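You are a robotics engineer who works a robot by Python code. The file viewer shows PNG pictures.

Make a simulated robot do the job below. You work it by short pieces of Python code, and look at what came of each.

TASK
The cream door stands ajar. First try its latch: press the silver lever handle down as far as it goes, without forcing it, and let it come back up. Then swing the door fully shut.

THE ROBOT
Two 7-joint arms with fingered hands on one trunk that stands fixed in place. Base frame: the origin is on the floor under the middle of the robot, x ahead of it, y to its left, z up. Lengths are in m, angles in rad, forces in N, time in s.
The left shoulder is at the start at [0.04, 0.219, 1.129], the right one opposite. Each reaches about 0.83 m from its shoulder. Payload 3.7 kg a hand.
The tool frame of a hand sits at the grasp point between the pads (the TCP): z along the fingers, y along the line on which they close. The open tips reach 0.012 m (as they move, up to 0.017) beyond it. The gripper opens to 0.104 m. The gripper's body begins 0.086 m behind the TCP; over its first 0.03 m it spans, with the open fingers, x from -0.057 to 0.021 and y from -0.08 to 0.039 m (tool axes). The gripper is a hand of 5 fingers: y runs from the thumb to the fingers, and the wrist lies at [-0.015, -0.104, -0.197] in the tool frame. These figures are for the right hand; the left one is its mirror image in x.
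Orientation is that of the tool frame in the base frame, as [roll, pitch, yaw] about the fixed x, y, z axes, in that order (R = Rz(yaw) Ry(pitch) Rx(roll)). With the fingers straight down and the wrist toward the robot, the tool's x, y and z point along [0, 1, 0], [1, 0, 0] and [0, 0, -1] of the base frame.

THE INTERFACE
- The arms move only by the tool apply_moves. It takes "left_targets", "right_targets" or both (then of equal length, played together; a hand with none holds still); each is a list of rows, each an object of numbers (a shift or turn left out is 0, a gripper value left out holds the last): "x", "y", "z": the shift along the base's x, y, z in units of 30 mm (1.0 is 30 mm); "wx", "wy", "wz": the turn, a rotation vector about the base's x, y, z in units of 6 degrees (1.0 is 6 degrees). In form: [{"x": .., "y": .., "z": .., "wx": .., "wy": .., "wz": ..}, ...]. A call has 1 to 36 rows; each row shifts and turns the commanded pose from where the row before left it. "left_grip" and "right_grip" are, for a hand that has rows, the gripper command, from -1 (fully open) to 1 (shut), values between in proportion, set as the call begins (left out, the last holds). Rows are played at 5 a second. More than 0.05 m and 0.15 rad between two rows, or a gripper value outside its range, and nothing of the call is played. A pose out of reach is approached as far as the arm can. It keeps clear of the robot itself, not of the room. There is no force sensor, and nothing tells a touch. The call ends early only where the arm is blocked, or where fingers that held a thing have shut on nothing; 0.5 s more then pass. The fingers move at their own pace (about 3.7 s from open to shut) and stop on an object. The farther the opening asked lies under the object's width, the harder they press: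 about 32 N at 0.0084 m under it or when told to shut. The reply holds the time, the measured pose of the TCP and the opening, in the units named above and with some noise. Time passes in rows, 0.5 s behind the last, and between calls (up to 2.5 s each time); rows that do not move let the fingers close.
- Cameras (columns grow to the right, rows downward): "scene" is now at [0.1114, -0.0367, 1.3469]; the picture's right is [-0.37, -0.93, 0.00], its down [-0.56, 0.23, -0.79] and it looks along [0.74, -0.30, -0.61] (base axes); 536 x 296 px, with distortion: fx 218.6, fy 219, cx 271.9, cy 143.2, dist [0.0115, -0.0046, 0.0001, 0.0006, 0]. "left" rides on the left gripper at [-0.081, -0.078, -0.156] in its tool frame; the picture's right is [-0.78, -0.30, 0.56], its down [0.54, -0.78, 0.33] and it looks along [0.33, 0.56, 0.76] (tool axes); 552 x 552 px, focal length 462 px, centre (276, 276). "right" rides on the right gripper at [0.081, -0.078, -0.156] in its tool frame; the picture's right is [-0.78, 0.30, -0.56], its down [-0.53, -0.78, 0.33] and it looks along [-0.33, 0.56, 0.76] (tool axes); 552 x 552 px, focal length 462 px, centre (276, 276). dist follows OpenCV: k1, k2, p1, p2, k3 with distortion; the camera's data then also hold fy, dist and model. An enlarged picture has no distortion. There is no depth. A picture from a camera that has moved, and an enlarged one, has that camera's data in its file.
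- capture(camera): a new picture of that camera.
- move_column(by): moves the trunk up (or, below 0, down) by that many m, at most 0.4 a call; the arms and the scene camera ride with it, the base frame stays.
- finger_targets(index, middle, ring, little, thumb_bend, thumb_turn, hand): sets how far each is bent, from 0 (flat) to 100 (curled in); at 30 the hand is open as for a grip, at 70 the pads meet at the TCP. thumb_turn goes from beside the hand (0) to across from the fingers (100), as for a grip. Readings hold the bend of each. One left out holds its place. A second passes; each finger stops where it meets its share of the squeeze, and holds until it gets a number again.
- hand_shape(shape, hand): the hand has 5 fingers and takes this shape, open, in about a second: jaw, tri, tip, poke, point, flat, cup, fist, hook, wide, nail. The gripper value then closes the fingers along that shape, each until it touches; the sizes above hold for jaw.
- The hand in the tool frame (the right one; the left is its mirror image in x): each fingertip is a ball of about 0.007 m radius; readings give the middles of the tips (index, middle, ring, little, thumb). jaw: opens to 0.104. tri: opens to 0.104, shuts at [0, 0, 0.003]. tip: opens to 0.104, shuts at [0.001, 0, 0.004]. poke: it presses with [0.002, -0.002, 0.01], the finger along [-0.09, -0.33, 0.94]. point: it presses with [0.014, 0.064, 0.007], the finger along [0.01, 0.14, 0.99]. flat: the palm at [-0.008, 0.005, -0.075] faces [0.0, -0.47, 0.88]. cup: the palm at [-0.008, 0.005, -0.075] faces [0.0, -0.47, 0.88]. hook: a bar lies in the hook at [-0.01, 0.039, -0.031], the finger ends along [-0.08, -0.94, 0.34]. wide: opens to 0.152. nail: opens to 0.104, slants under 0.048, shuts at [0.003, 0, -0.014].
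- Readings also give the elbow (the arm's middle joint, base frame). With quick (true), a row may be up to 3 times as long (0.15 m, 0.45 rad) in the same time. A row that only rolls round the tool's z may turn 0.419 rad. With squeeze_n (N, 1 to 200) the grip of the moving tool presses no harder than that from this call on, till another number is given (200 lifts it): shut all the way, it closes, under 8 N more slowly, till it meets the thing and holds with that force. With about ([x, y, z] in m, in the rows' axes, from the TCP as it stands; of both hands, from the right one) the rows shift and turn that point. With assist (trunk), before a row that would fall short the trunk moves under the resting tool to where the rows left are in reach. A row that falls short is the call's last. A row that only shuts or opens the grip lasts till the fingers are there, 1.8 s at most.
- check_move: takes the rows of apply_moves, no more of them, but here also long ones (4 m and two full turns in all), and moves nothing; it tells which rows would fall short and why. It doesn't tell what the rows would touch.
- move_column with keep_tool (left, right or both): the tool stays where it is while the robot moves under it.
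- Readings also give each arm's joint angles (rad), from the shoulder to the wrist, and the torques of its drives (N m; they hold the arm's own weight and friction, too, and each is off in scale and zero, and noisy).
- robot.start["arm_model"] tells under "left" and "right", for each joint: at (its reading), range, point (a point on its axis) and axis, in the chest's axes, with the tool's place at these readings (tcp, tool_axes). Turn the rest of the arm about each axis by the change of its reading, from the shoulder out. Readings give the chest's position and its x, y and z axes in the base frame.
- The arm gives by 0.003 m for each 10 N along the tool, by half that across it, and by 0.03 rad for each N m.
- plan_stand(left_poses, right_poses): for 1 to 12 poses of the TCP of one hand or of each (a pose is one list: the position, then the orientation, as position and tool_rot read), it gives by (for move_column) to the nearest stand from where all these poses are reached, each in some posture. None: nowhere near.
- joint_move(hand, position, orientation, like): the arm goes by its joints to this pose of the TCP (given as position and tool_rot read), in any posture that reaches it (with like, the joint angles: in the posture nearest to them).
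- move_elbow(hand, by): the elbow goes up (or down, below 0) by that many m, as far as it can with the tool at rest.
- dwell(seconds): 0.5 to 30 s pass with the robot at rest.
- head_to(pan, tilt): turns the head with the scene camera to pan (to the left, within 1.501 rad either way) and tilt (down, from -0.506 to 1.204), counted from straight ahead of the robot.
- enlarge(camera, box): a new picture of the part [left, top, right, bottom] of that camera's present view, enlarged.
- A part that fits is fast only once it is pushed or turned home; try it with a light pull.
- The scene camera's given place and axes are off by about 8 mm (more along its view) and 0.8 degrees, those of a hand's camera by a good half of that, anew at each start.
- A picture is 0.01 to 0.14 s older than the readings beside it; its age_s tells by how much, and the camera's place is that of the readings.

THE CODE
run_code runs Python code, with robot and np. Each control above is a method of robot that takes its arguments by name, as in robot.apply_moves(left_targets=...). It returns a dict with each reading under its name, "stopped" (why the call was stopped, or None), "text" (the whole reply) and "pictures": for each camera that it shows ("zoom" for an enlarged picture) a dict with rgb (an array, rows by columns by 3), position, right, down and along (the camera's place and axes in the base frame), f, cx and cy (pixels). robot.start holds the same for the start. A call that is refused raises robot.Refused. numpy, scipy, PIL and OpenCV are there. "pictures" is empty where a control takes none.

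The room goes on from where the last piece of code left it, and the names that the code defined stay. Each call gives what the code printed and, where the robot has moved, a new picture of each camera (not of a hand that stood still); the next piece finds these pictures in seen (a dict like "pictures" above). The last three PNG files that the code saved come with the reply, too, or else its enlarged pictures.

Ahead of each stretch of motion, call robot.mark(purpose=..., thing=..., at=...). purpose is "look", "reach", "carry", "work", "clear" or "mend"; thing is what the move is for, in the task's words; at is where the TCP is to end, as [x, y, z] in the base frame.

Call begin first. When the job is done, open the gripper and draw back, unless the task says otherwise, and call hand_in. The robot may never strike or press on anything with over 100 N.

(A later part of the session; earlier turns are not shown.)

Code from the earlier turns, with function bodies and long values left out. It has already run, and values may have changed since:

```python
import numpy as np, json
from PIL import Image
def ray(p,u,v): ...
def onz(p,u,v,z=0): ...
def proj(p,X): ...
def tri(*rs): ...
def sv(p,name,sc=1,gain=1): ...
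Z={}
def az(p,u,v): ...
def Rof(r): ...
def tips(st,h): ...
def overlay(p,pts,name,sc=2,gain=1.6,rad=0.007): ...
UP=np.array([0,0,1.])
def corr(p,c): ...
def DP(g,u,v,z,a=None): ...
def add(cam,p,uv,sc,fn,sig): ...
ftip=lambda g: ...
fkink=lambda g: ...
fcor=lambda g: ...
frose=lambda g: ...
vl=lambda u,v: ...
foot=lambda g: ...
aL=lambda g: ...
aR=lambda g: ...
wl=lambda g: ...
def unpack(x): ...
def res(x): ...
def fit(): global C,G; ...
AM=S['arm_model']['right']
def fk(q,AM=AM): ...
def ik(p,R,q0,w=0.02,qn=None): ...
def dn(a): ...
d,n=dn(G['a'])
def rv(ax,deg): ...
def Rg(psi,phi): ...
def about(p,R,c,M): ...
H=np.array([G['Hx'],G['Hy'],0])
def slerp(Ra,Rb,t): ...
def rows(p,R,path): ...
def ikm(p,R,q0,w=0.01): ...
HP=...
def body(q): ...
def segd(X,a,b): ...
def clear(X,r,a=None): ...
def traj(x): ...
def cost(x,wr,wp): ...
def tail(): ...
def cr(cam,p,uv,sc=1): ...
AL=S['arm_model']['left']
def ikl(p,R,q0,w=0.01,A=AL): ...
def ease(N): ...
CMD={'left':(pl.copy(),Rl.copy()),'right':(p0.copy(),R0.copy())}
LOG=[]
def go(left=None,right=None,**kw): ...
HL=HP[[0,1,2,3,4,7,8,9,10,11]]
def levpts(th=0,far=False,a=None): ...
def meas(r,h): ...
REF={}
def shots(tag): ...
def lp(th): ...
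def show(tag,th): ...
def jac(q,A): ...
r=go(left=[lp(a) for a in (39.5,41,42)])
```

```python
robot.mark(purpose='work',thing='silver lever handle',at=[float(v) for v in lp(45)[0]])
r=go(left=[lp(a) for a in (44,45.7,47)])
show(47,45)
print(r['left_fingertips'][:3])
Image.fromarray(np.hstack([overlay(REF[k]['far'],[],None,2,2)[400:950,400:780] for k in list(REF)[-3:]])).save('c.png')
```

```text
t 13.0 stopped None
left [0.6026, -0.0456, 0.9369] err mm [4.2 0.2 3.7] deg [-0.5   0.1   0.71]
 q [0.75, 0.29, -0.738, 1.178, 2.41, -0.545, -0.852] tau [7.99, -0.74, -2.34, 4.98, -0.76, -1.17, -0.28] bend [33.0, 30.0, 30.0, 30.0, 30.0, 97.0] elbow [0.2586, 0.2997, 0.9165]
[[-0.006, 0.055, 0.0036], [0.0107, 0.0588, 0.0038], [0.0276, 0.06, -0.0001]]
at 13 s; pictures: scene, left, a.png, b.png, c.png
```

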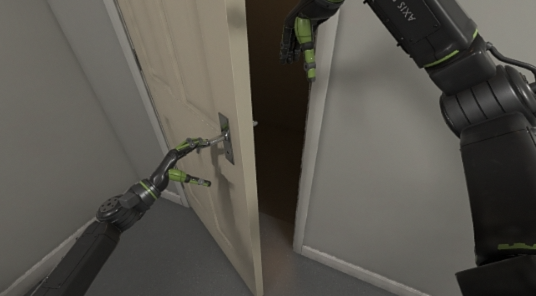

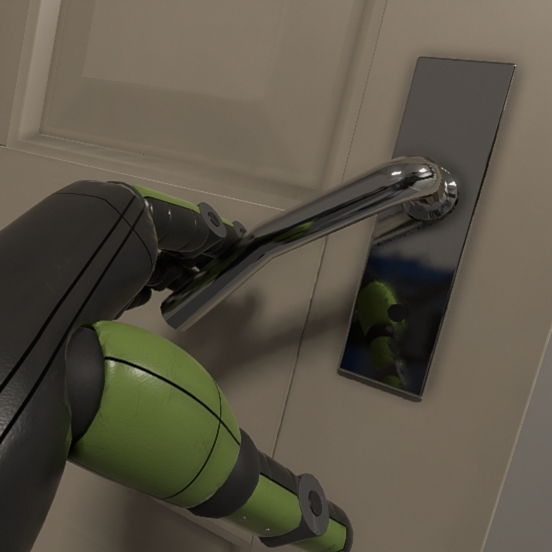

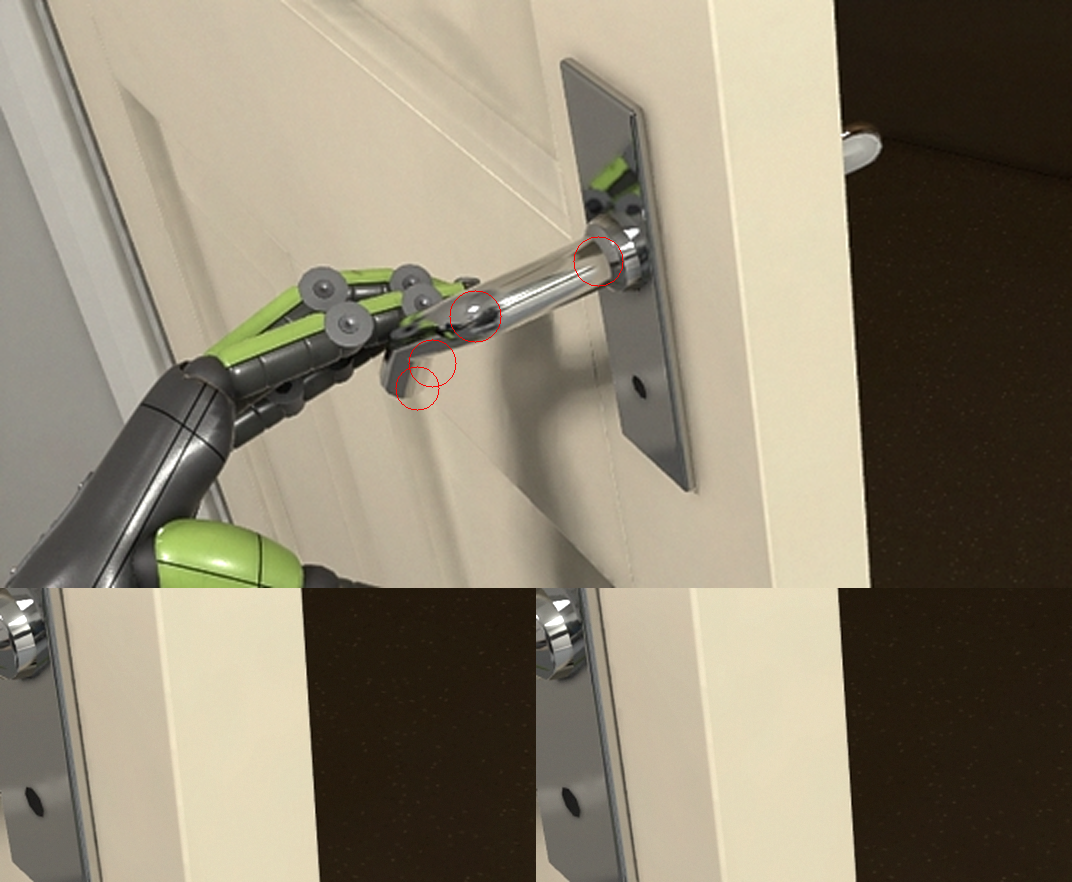

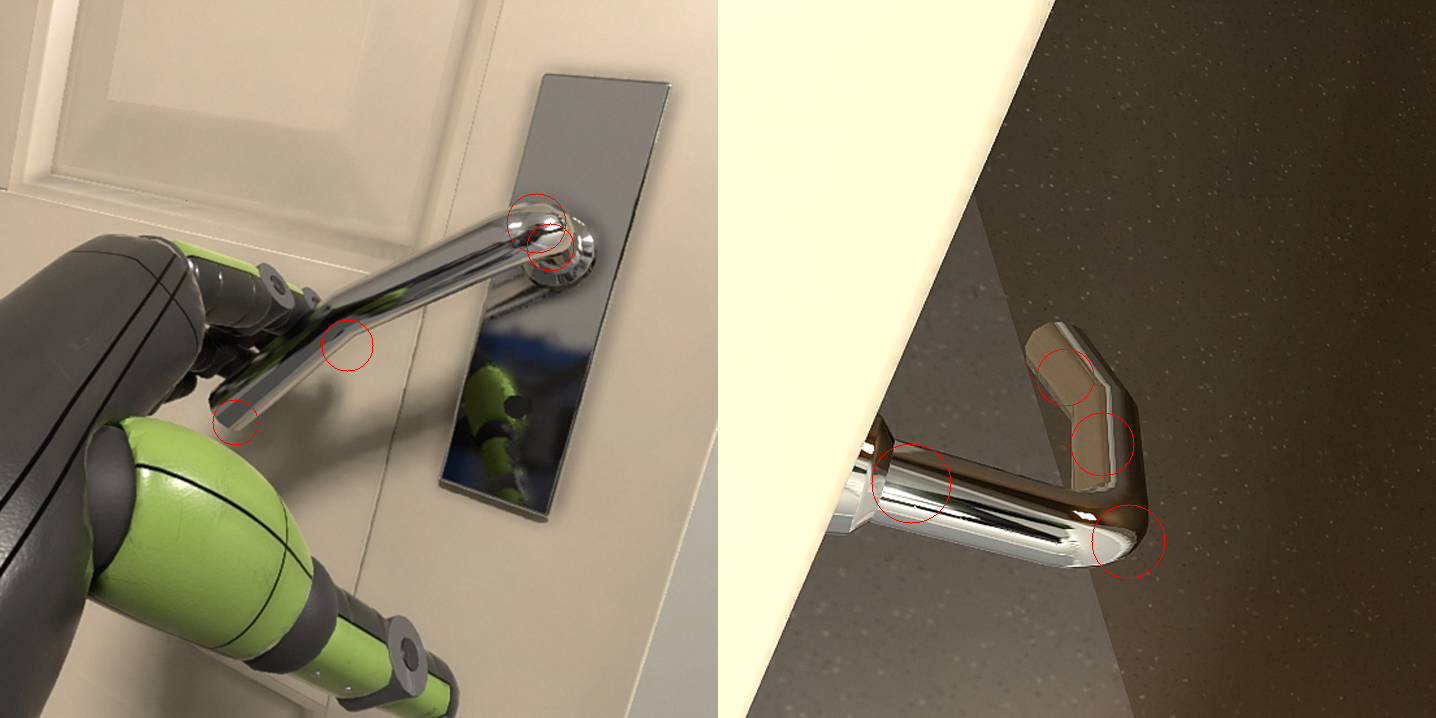

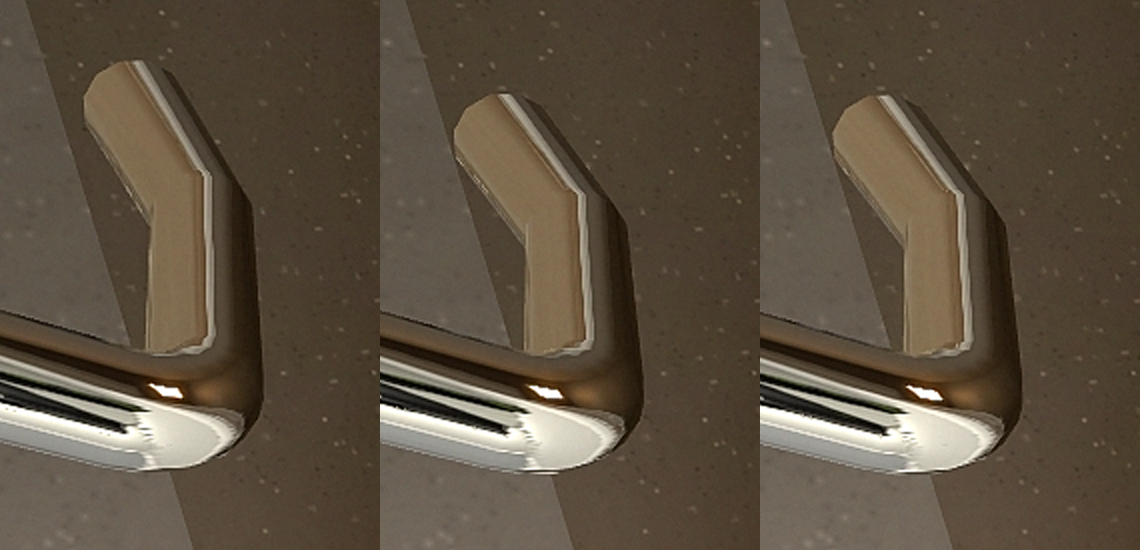

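```python
CMD['left']=meas(r,'left')
pu,Ru=lp(-8)
robot.mark(purpose='work',thing='silver lever handle',at=[float(v) for v in pu])
r=go(left=[lp(a) for a in (41,37,32,26,20,14,8,3,-2,-8)])
pend=pu+.15*n+.025*UP-.02*d;ctrl=pu+.03*UP+.02*n
robot.mark(purpose='clear',thing='silver lever handle',at=[float(v) for v in pend])
r=go(left=[((1-t)**2*pu+2*t*(1-t)*ctrl+t*t*pend,Ru) for t in (.15,.33,.5,.66,.8,.91,.98,1)])
show('up',0)
Image.fromarray(np.hstack([overlay(REF[k]['far'],[],None,1.3,2) for k in (0,'up')])).save('c.png')
```

```text
t 15.5 stopped None
left [0.6512, -0.0285, 0.9912] err mm [-0.9 -2.5 -3. ] deg [ 0.48  0.15 -0.09]
 q [0.955, 0.192, -0.586, 0.909, 2.299, -0.918, -1.691] tau [15.99, -1.23, 2.74, 6.06, 1.22, 0.19, -0.05] bend [35.0, 30.0, 30.0, 30.0, 30.0, 97.0] elbow [0.3087, 0.2683, 0.9629]
t 18.3 stopped None
left [0.5781, 0.1038, 1.0151] err mm [-3.4 -4.1 -4.1] deg [ 0.57  0.25 -0.24]
 q [0.738, 0.569, -0.461, 1.365, 2.365, -0.951, -1.496] tau [12.71, 3.32, 3.8, 5.68, 1.06, 0.58, 0.06] bend [31.0, 30.0, 30.0, 30.0, 30.0, 97.0] elbow [0.2367, 0.3829, 0.9429]
at 18 s; pictures: scene, left, a.png, b.png, c.png
```

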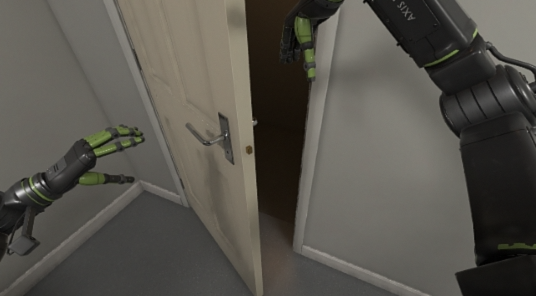

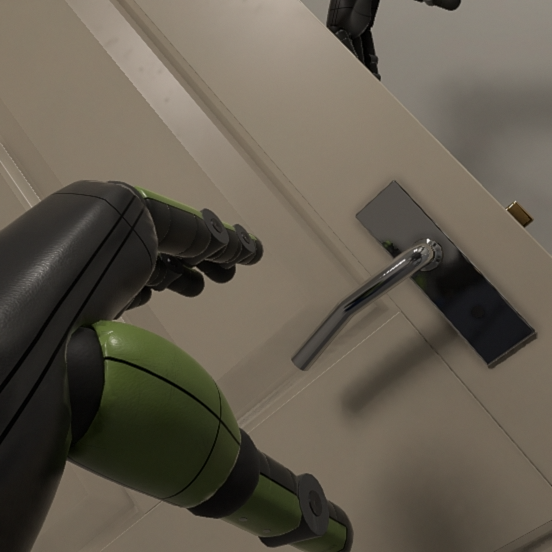

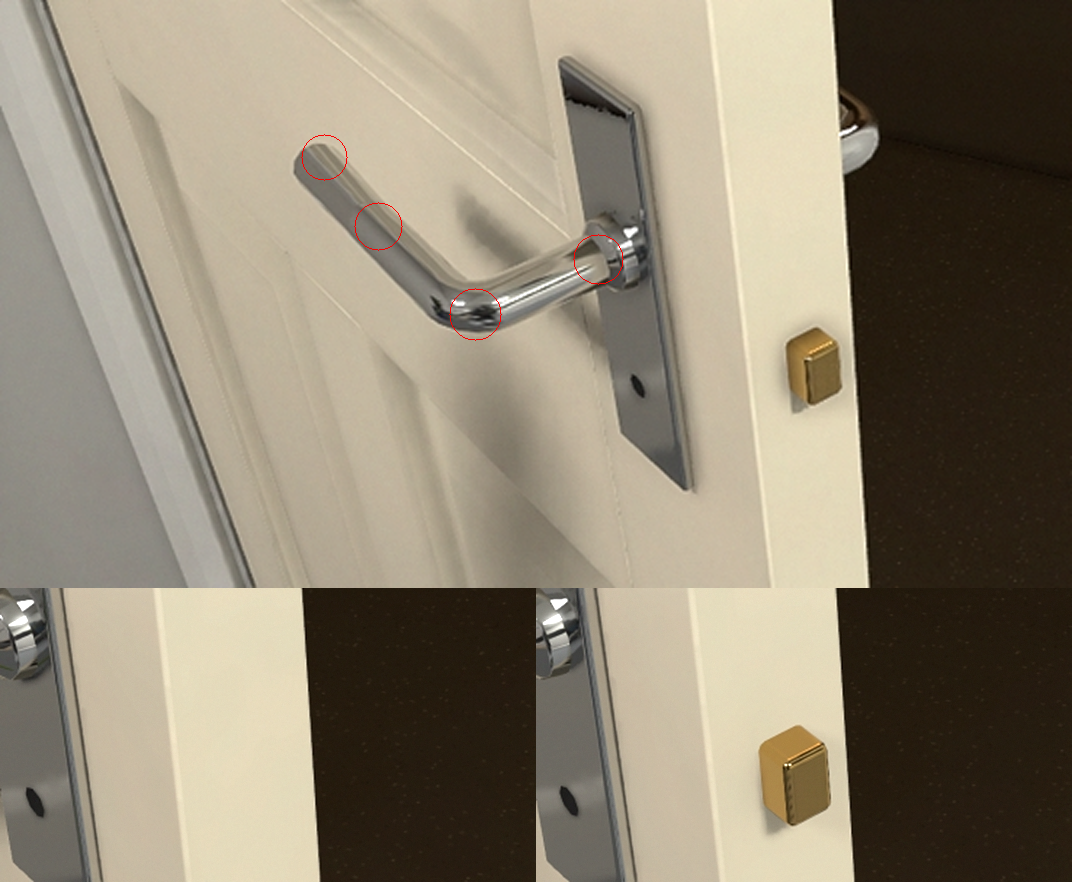

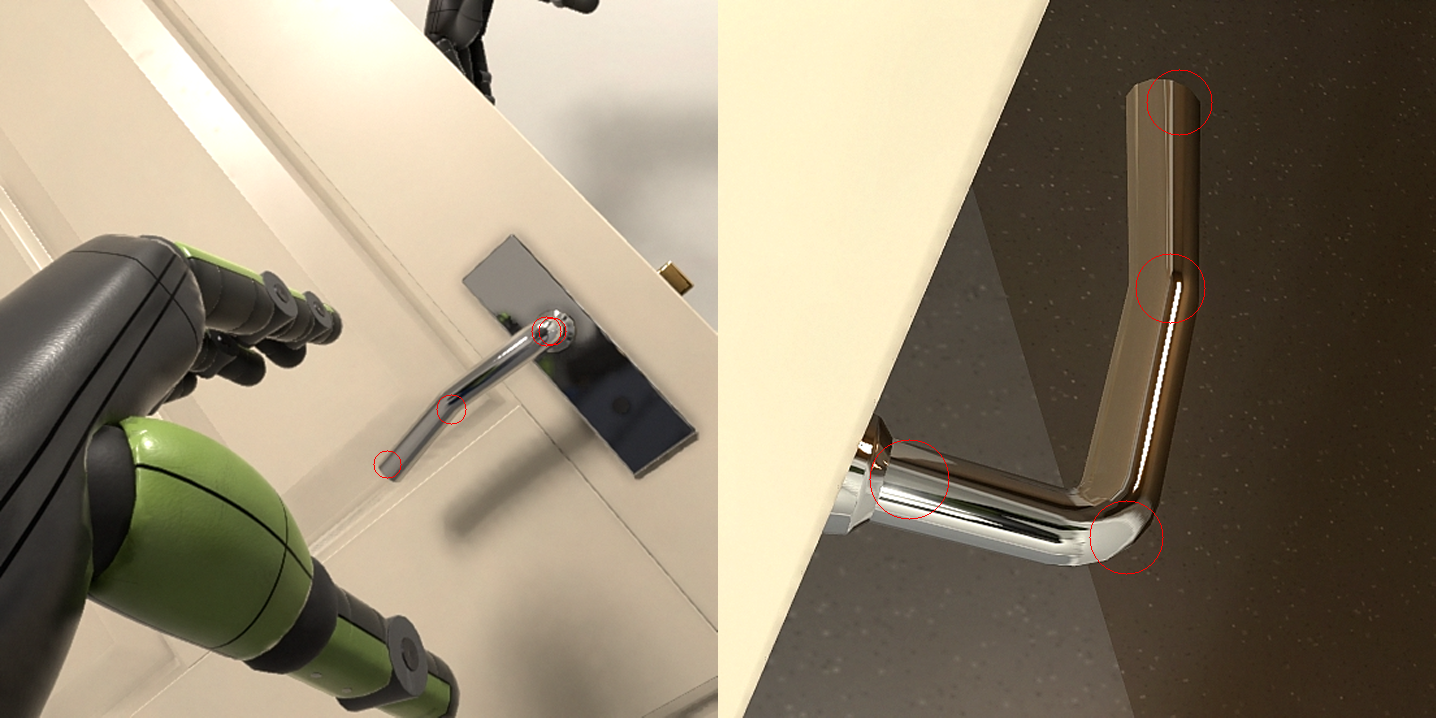

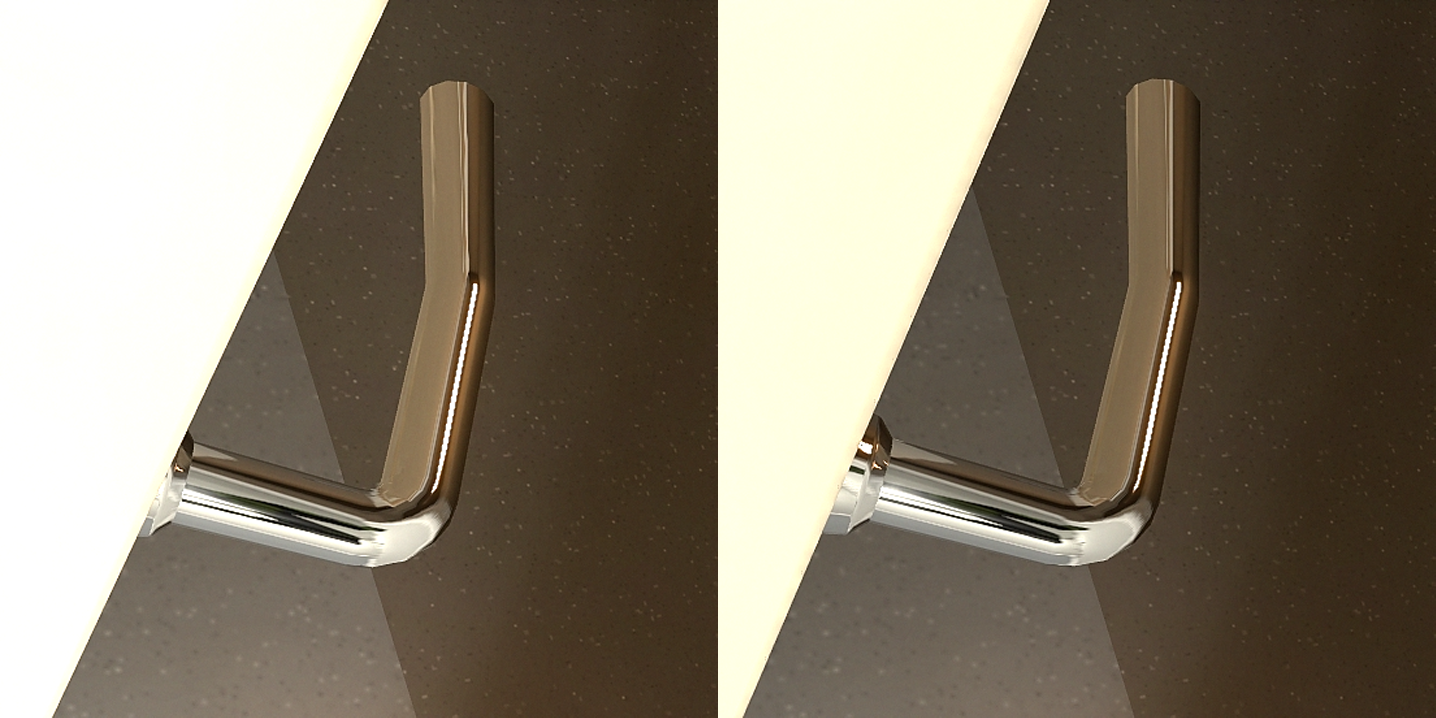

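```python
pl2,Rl2=meas(r,'left');LX=pl2+(HP[:,:3]*[-1,1,1])@Rl2.T
p0,R0=meas(r,'right');q0=np.array(r['right_joint angles']);CMD['right']=(p0,R0)
FT=np.array(r['right_fingertips'])[:4]
def Rp(yaw,tilt): return rv(UP,yaw)@rv([0,1,0],-tilt)@np.array([[0,1,0],[1,0,0],[0,0,-1.]])
A0,A1=20.0,np.degrees(G['w'])
def push(a,gap=0,y0=-35,tilt=33,z=1.155,u=.718):
    yaw=y0+(-45-y0)*np.clip((a-A0)/(A1-A0-3),0,1);R=Rp(yaw,tilt);dd,nn=dn(np.radians(a))
    T=FT@R.T;p=DP(G,u,0,z,np.radians(a))-T[1]
    v=((p+T-H)@nn).min();return p+nn*(.007+gap-v),R
def bez(Pts,t):
    Pts=[np.array(x,float) for x in Pts]
    while len(Pts)>1: Pts=[(1-t)*a+t*b for a,b in zip(Pts[:-1],Pts[1:])]
    return Pts[0]
pp,RP=push(A0,.02);print(pp)
reach=[(bez([p0,[.40,-.27,1.19],[.37,-.12,1.17],[.46,-.03,pp[2]],pp],t),slerp(R0,RP,t**1.3)) for t in ease(16)]
swing=[push(a) for a in np.linspace(A0,A1+.5,8)]
q=q0
for i,(a,B) in enumerate(reach+swing):
    q,e,m=ikm(a,B,q);pts=fk(q)[2]
    an=A0 if i<len(reach) else np.linspace(A0,A1+.5,8)[i-len(reach)]
    print(np.round(q,2),round(e,3),a.round(3),'wr',pts[5].round(2),clear(a+HL[:,:3]@B.T,HL[:,3],np.radians(an)).round(3))
print(robot.check_move(right_targets=rows(p0,R0,reach+swing))['text'])
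```

```text
[ 0.5422 -0.0383  1.1249]
[ 2.28  0.87 -1.73  1.56 -1.52  1.46 -2.46] 0.0 [ 0.522 -0.265  1.193] wr [ 0.42 -0.28  1.39] [0.046 0.162 0.138 0.326 0.265]
[ 2.36  0.89 -1.82  1.62 -1.49  1.43 -2.42] 0.0 [ 0.508 -0.265  1.192] wr [ 0.4  -0.28  1.39] [0.058 0.165 0.149 0.325 0.251]
[ 2.4   0.93 -1.82  1.72 -1.51  1.45 -2.35] 0.0 [ 0.488 -0.261  1.191] wr [ 0.38 -0.27  1.39] [0.065 0.171 0.166 0.323 0.227]
[ 2.42  0.95 -1.8   1.84 -1.53  1.49 -2.24] 0.0 [ 0.465 -0.251  1.189] wr [ 0.35 -0.26  1.38] [0.059 0.178 0.189 0.318 0.196]
[ 2.45  0.95 -1.78  1.96 -1.56  1.52 -2.09] 0.0 [ 0.443 -0.233  1.185] wr [ 0.32 -0.23  1.37] [0.049 0.185 0.218 0.306 0.16 ]
[ 2.48  0.9  -1.78  2.06 -1.58  1.54 -1.92] 0.0 [ 0.427 -0.206  1.179] wr [ 0.3  -0.2   1.36] [0.042 0.187 0.249 0.288 0.123]
[ 2.5   0.79 -1.8   2.12 -1.61  1.56 -1.71] 0.0 [ 0.419 -0.174  1.172] wr [ 0.28 -0.16  1.35] [0.038 0.182 0.28  0.263 0.095]
[ 2.51  0.64 -1.84  2.14 -1.65  1.56 -1.52] 0.001 [ 0.421 -0.139  1.162] wr [ 0.28 -0.11  1.33] [0.027 0.17  0.305 0.234 0.087]
[ 2.52  0.47 -1.9   2.1  -1.68  1.56 -1.35] 0.0 [ 0.432 -0.106  1.152] wr [ 0.28 -0.06  1.31] [0.022 0.154 0.323 0.203 0.09 ]
[ 2.52  0.31 -1.96  2.02 -1.7   1.56 -1.22] 0.0 [ 0.45  -0.078  1.143] wr [ 0.29 -0.02  1.29] [0.015 0.137 0.331 0.174 0.102]
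[ 2.5   0.17 -2.02  1.93 -1.72  1.56 -1.14] 0.0 [ 0.472 -0.058  1.135] wr [0.31 0.01 1.27] [0.018 0.123 0.331 0.152 0.12 ]
[ 2.47  0.07 -2.07  1.83 -1.75  1.57 -1.09] 0.0 [ 0.495 -0.046  1.13 ] wr [0.33 0.03 1.26] [0.02  0.115 0.326 0.134 0.139]
[ 2.43  0.01 -2.09  1.74 -1.79  1.6  -1.07] 0.001 [ 0.514 -0.04   1.127] wr [0.35 0.05 1.25] [0.02  0.108 0.317 0.111 0.157]
[ 2.39 -0.02 -2.11  1.68 -1.82  1.62 -1.06] 0.001 [ 0.53  -0.038  1.125] wr [0.36 0.06 1.24] [0.017 0.095 0.309 0.096 0.172]
[ 2.37 -0.04 -2.12  1.64 -1.84  1.64 -1.06] 0.001 [ 0.539 -0.038  1.125] wr [0.37 0.06 1.23] [0.014 0.087 0.303 0.088 0.181]
[ 2.36 -0.05 -2.12  1.62 -1.85  1.64 -1.06] 0.001 [ 0.542 -0.038  1.125] wr [0.37 0.06 1.23] [0.013 0.084 0.301 0.086 0.184]
[ 2.35  0.01 -2.14  1.65 -1.88  1.63 -1.07] 0.001 [ 0.549 -0.057  1.125] wr [0.38 0.04 1.23] [-0.007  0.073  0.283  0.097  0.191]
[ 2.33  0.11 -2.16  1.68 -1.95  1.62 -1.1 ] 0.0 [ 0.567 -0.1    1.125] wr [0.4  0.   1.23] [-0.007  0.071  0.241  0.1    0.212]
[ 2.28  0.22 -2.15  1.66 -2.04  1.62 -1.16] 0.0 [ 0.588 -0.142  1.125] wr [ 0.43 -0.03  1.23] [-0.007  0.068  0.197  0.107  0.236]
[ 2.22  0.32 -2.13  1.61 -2.14  1.61 -1.25] 0.0 [ 0.611 -0.183  1.125] wr [ 0.45 -0.07  1.23] [-0.007  0.066  0.152  0.125  0.263]
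[ 2.15  0.39 -2.09  1.53 -2.23  1.58 -1.34] 0.0 [ 0.638 -0.222  1.125] wr [ 0.48 -0.1   1.23] [-0.007  0.065  0.106  0.146  0.292]
[ 2.08  0.43 -2.05  1.4  -2.3   1.52 -1.44] 0.0 [ 0.667 -0.26   1.125] wr [ 0.51 -0.14  1.23] [-0.007  0.063  0.06   0.175  0.325]
[ 2.02  0.43 -2.03  1.23 -2.33  1.44 -1.53] 0.0 [ 0.697 -0.295  1.125] wr [ 0.55 -0.17  1.23] [-0.006  0.063  0.013  0.208  0.361]
[ 1.97  0.41 -2.02  1.03 -2.34  1.31 -1.62] 0.0 [ 0.729 -0.328  1.125] wr [ 0.58 -0.2   1.23] [-0.007  0.062 -0.033  0.243  0.396]
every row is in reach
right fingertips at the last pose, as now bent (base frame): [[0.767, -0.36, 1.155], [0.756, -0.373, 1.155], [0.743, -0.384, 1.158], [0.723, -0.386, 1.173], [0.693, -0.295, 1.092]]
at 18 s; pictures: scene
```

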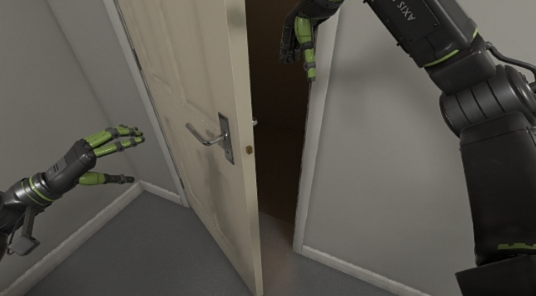

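```python
pp,RP=push(A0,.018)
reach=[(bez([p0,[.40,-.27,1.19],[.355,-.11,1.17],[.46,-.005,pp[2]],pp],t),slerp(R0,RP,t**1.3)) for t in ease(16)]
print([round(float(clear(a+HL[:,:3]@B.T,HL[:,3],np.radians(A0))[0]),3) for a,B in reach])
ck=robot.check_move(right_targets=rows(p0,R0,reach+swing));assert 'every row is in reach' in ck['text'],ck['text']
robot.mark(purpose='reach',thing='cream door',at=[float(v) for v in pp])
r=go(right=reach)
pm,Rm=meas(r,'right')
assert r['stopped'] is None and np.linalg.norm(pm-pp)<.012
CMD['right']=(pm,Rm)
w=np.r_[.6,.7,.9,1.1,1.3,[1.5]*7,1.4,1.3,1.1,.9,.7,.5,.3];an=A0+np.cumsum(w)/w.sum()*(A1-4-A0)
way=[push(A0,.011),push(A0,.004)]+[push(a) for a in an-np.linspace(.35,0,len(an))]
ck=robot.check_move(right_targets=rows(pm,Rm,way));assert 'every row is in reach' in ck['text'],ck['text']
robot.mark(purpose='work',thing='cream door',at=[float(v) for v in push(A1)[0]])
r=go(right=way)
print(r['right_fingertips'])
Z['c1']=robot.enlarge(camera='scene',box=[240,50,380,170])['pictures']['zoom']
overlay(corr(Z['c1'],C['scene']),levpts(0,False,np.radians(A1-4))+list(tips(r,'right')),'a.png',2.5,1.6,.008)
L2=robot.capture(camera='left')['pictures']['left']
overlay(corr(L2,C['left']),levpts(0,False,np.radians(A1-4))+list(tips(r,'right')),'b.png',2,1.4,.008);
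```

```text
[0.046, 0.059, 0.064, 0.058, 0.048, 0.043, 0.041, 0.031, 0.032, 0.026, 0.028, 0.028, 0.025, 0.019, 0.013, 0.011]
t 22.5 stopped None
right [0.5411, -0.0402, 1.1262] err mm [-1.8 -0.1  1.3] deg [-0.3   0.17  0.  ]
 q [2.267, 0.024, -2.0, 1.649, -1.96, 1.768, -1.101] tau [15.33, 3.32, 3.79, -4.04, -0.95, 0.53, 0.09] bend [30.0, 30.0, 30.0, 30.0, 30.0, 97.0] elbow [0.2882, -0.2102, 1.3257]
t 27.8 stopped None
right [0.6919, -0.2873, 1.1243] err mm [ 1.7 -0.2 -0.6] deg [ 0.14 -0.27  0.04]
 q [2.119, 0.408, -2.176, 1.286, -2.227, 1.393, -1.445] tau [18.02, -2.24, 4.37, -4.08, -1.04, 0.17, 0.06] bend [30.0, 30.0, 30.0, 30.0, 30.0, 97.0] elbow [0.3006, -0.33, 1.2775]
[[0.0052, 0.0579, 0.0026], [-0.0107, 0.0597, 0.0029], [-0.027, 0.0595, -0.0003], [-0.0428, 0.0573, -0.0191], [-0.0004, -0.06, 0.0023]]
at 28 s; pictures: scene, right, a.png, b.png
```

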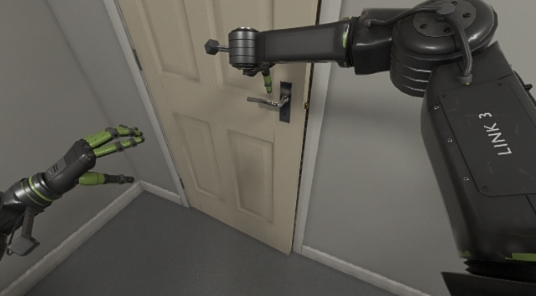

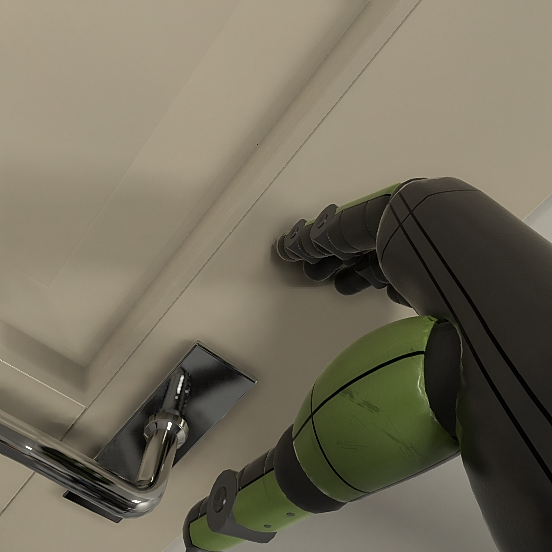

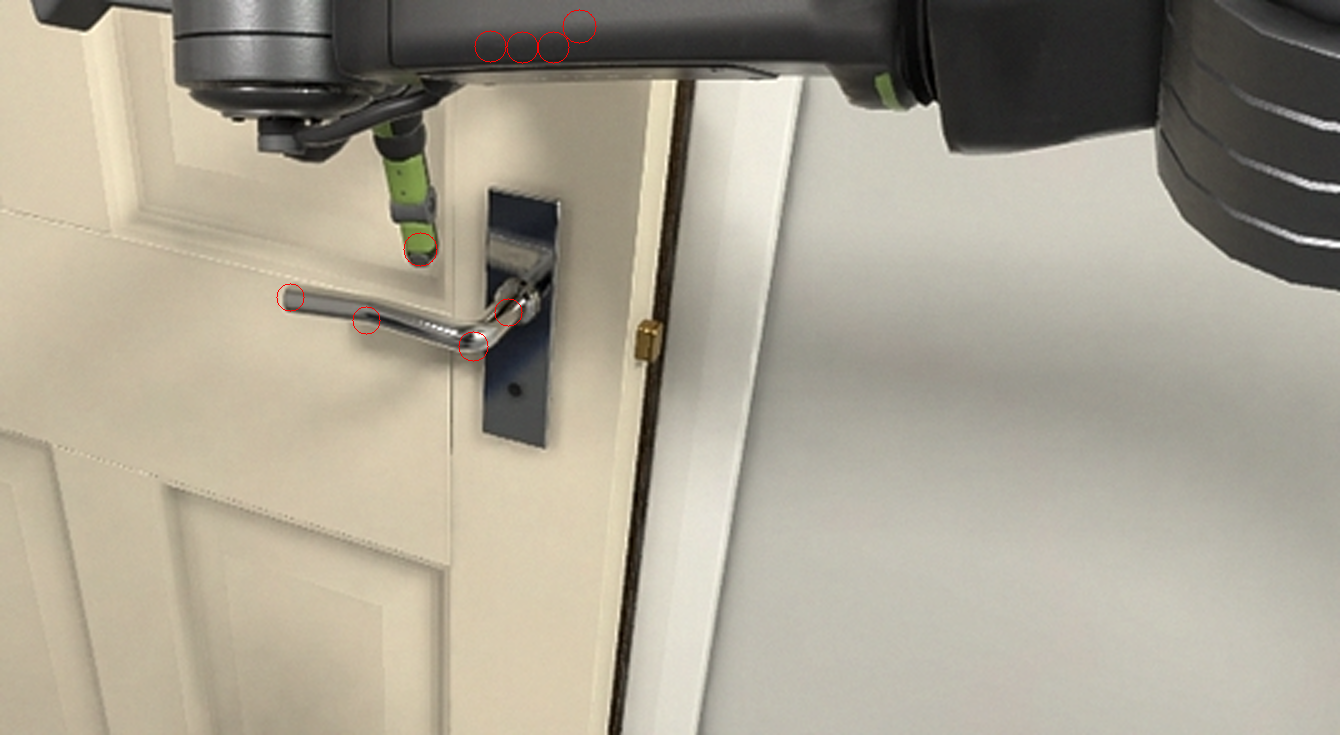

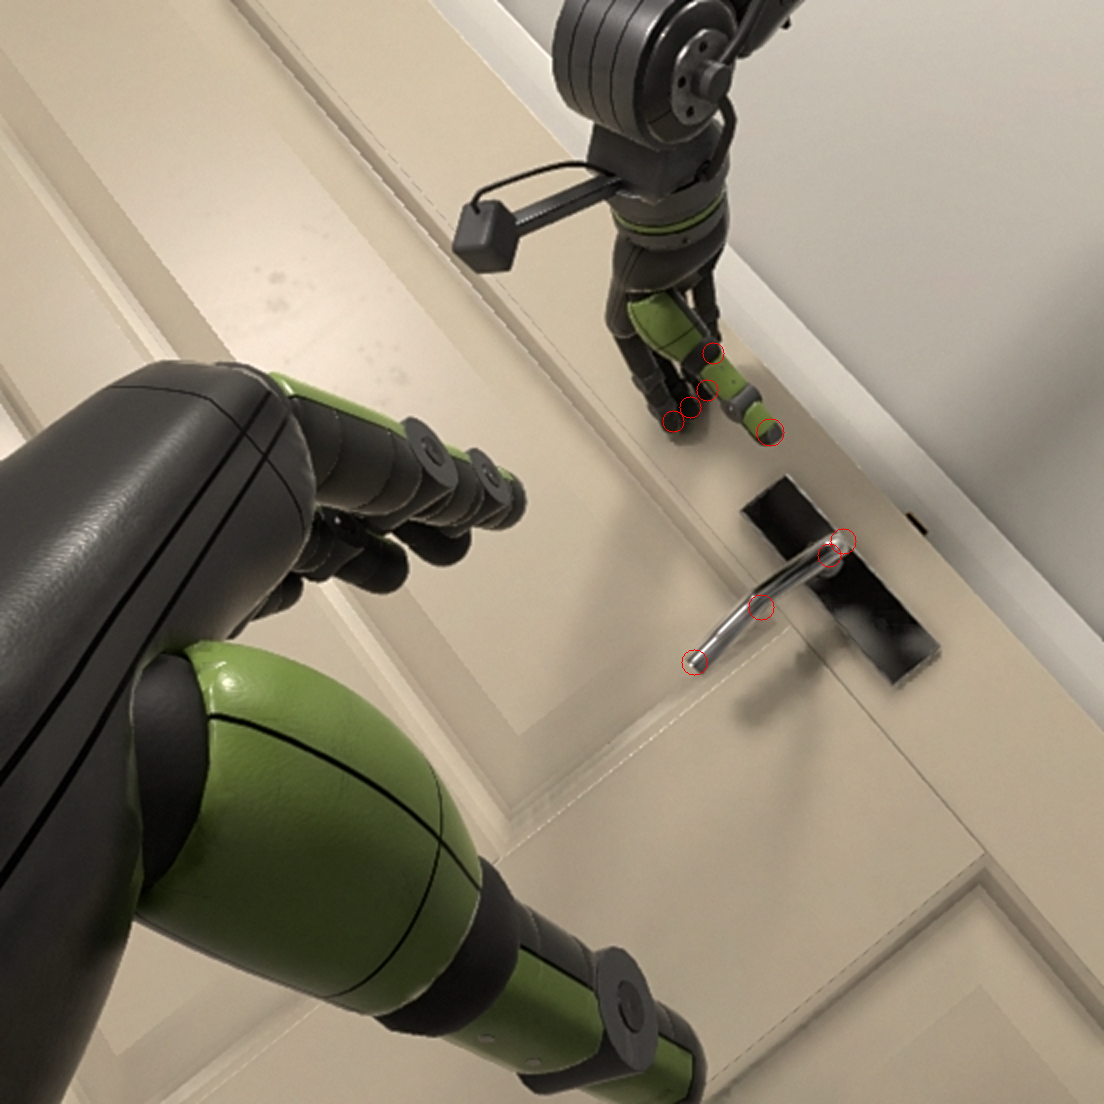

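```python
tau0=np.array(r['right_joint torques']);pr0=np.array(r['right_position'])
def state(r,tag):
    T=tips(r,'right')[:4];rel=H-T;ang=np.degrees(np.arctan2(rel[:,1],rel[:,0])+.007/np.hypot(rel[:,0],rel[:,1]))
    J=jac(np.array(r['right_joint angles']),AM);dt=np.array(r['right_joint torques'])-tau0
    F=np.linalg.lstsq(J,dt,rcond=None)[0]
    print('door by tips',ang.round(2),'dtau',dt.round(2),'F',F.round(1),'push',round(-F@dn(G['w'])[1],1));print(r['right_fingertips'][:4])
    Z[tag]=robot.enlarge(camera='scene',box=[240,70,330,130])['pictures']['zoom']
    Z[tag+'f']=robot.enlarge(camera='scene',box=[250,215,340,270])['pictures']['zoom']
    Z[tag+'l']=robot.enlarge(camera='left',box=[380,180,552,352])['pictures']['zoom']
    Image.fromarray(np.vstack([overlay(corr(Z[tag],C['scene']),levpts(0,False,np.radians(ang.max())),None,2,1.6,.008),overlay(Z[tag+'f'],[],None,2,1.9)])).save('a.png')
    overlay(Z[tag+'l'],[],'b.png',1.6,1.4)
    return -F@dn(G['w'])[1]
CMD['right']=meas(r,'right')
r=go(right=[push(A1-x) for x in (3.7,3.3,2.9,2.5,2.15,1.8,1.5,1.3)])
state(r,'c2')
```

```text
t 29.9 stopped None
right [0.711, -0.3103, 1.1262] err mm [-2.1  1.7  1.3] deg [ 0.02 -0.15  0.21]
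 q [2.084, 0.405, -2.182, 1.166, -2.229, 1.323, -1.508] tau [19.27, -2.38, 4.32, -3.7, -1.08, 0.07, 0.06] bend [30.0, 30.0, 30.0, 30.0, 30.0, 97.0] elbow [0.3049, -0.3302, 1.2668]
door by tips [43.41 43.58 43.47 42.58] dtau [ 1.25 -0.14 -0.05  0.38 -0.04 -0.1   0.  ] F [-2.5  0.6  1.5] push -2.2
[[0.0052, 0.0579, 0.0026], [-0.0107, 0.0597, 0.0029], [-0.027, 0.0595, -0.0003], [-0.0428, 0.0573, -0.0191]]
at 30 s; pictures: scene, right, a.png, b.png
```

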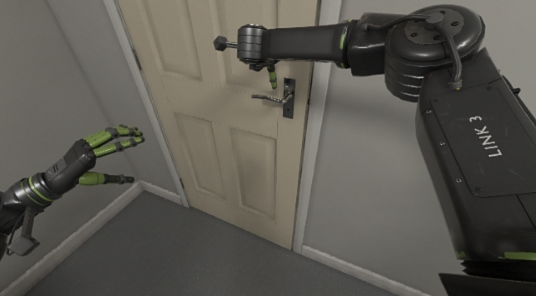

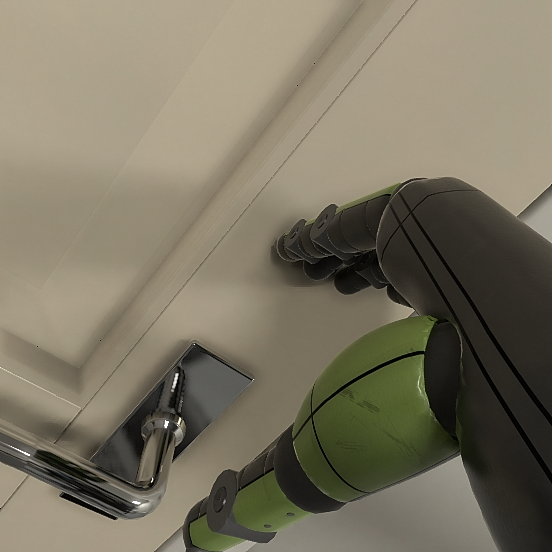

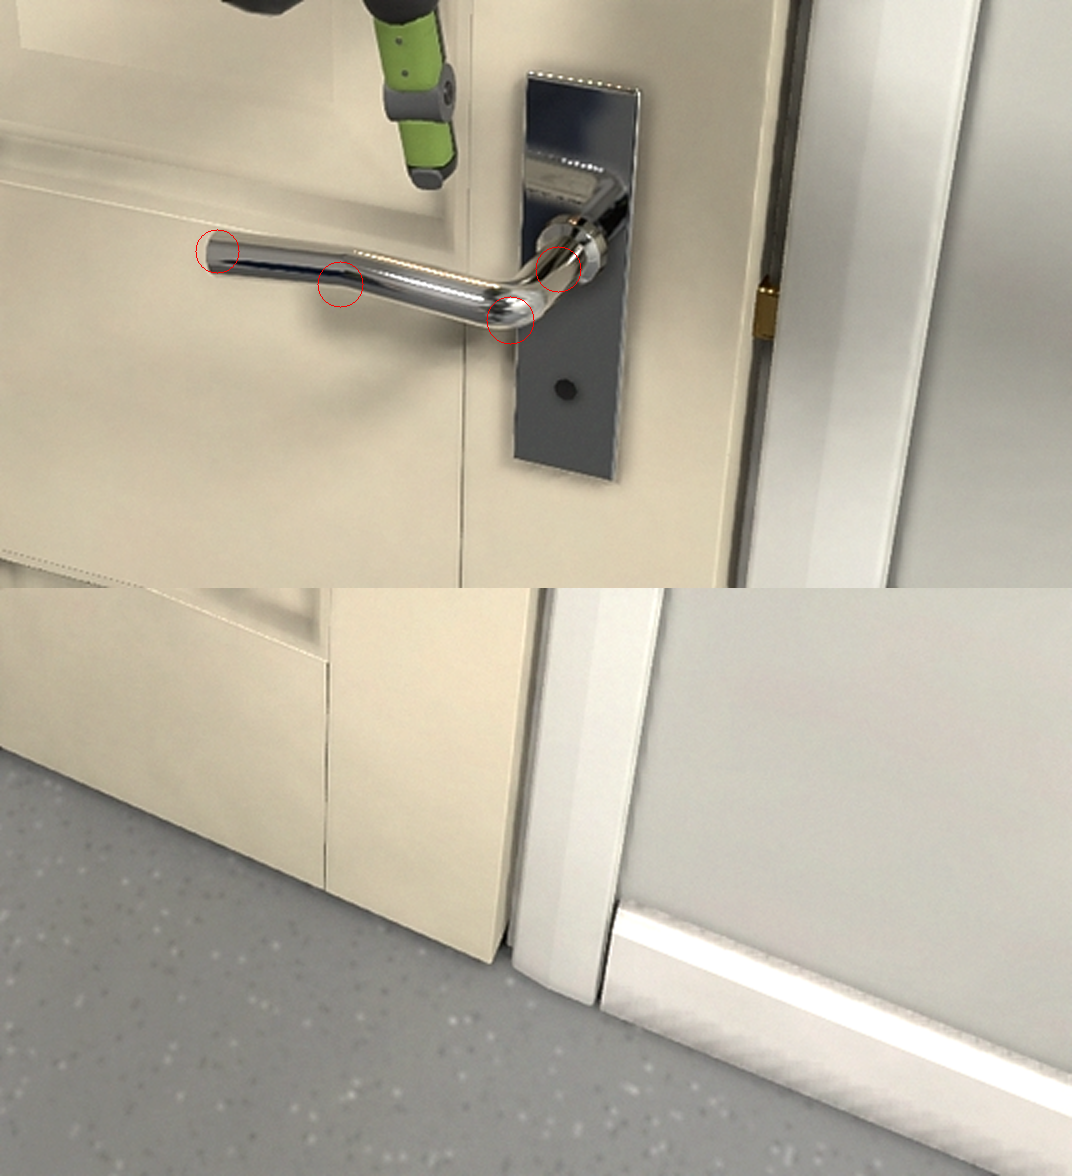

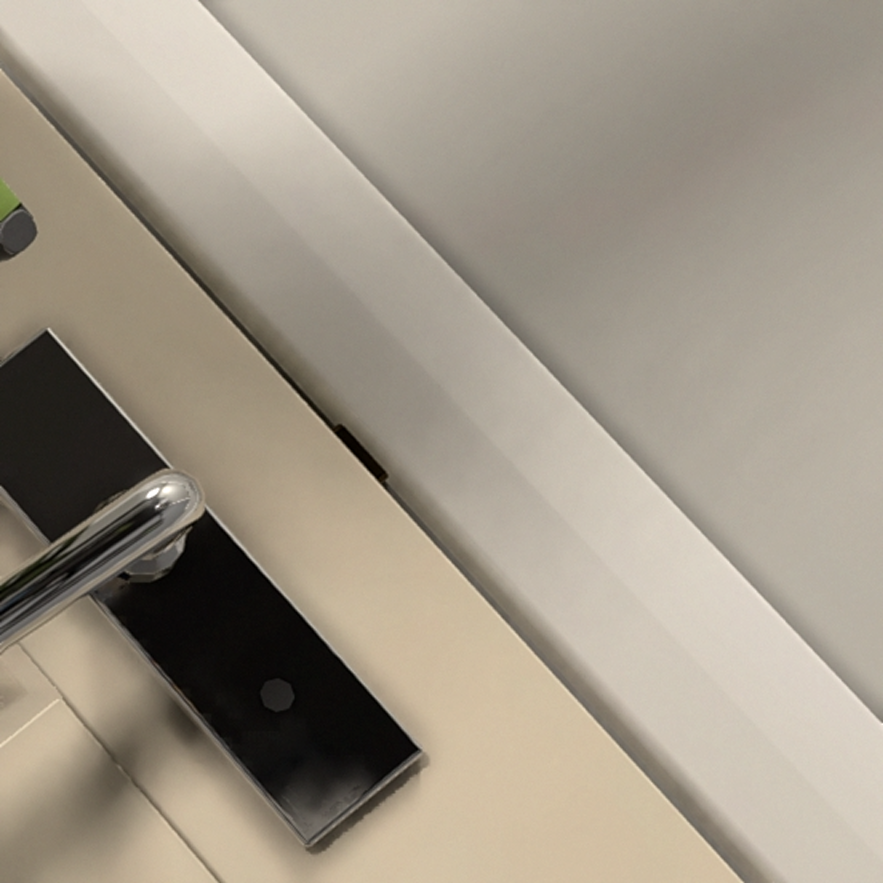

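```python
pf=corr(Z['c2f'],C['scene']);dw,nw=dn(G['w'])
for nm,uv,z in [('door',(492,963),.0085),('arch in',(513,967),0),('arch out',(594,1005),0),('jamb',(508,945),0),('skirt',(603,1010),0)]:
    X=onz(pf,uv[0]/2,(uv[1]-588)/2,z)-H;print(nm,round(-X@dw,4),round(X@nw,4))
tau0=np.array(r['right_joint torques'])
CMD['right']=meas(r,'right')
r=go(right=[push(A1-x) for x in (1.25,1.0,.75,.5,.3,.15,0,-.1)])
state(r,'c3')
```

```text
door 0.782 0.0156
arch in 0.7928 0.0087
arch out 0.8423 0.0112
jamb 0.786 -0.0023
skirt 0.8479 0.0118
t 32.0 stopped None
right [0.7196, -0.316, 1.1263] err mm [-5.7  8.6  1.4] deg [-0.72 -0.47 -0.54]
 q [2.051, 0.38, -2.187, 1.082, -2.232, 1.292, -1.534] tau [20.09, 6.39, 0.82, -9.7, -3.45, -0.92, 0.19] bend [32.0, 32.0, 31.0, 30.0, 30.0, 97.0] elbow [0.314, -0.3205, 1.2561]
door by tips [44.07 44.17 44.2  43.26] dtau [ 0.82  8.77 -3.5  -6.   -2.37 -0.99  0.13] F [ 19.7 -16.3   0.7] push 25.4
[[0.0061, 0.0547, 0.0044], [-0.011, 0.0564, 0.0039], [-0.0279, 0.0587, 0.001], [-0.0428, 0.0573, -0.0191]]
at 32 s; pictures: scene, right, left, a.png, b.png
```

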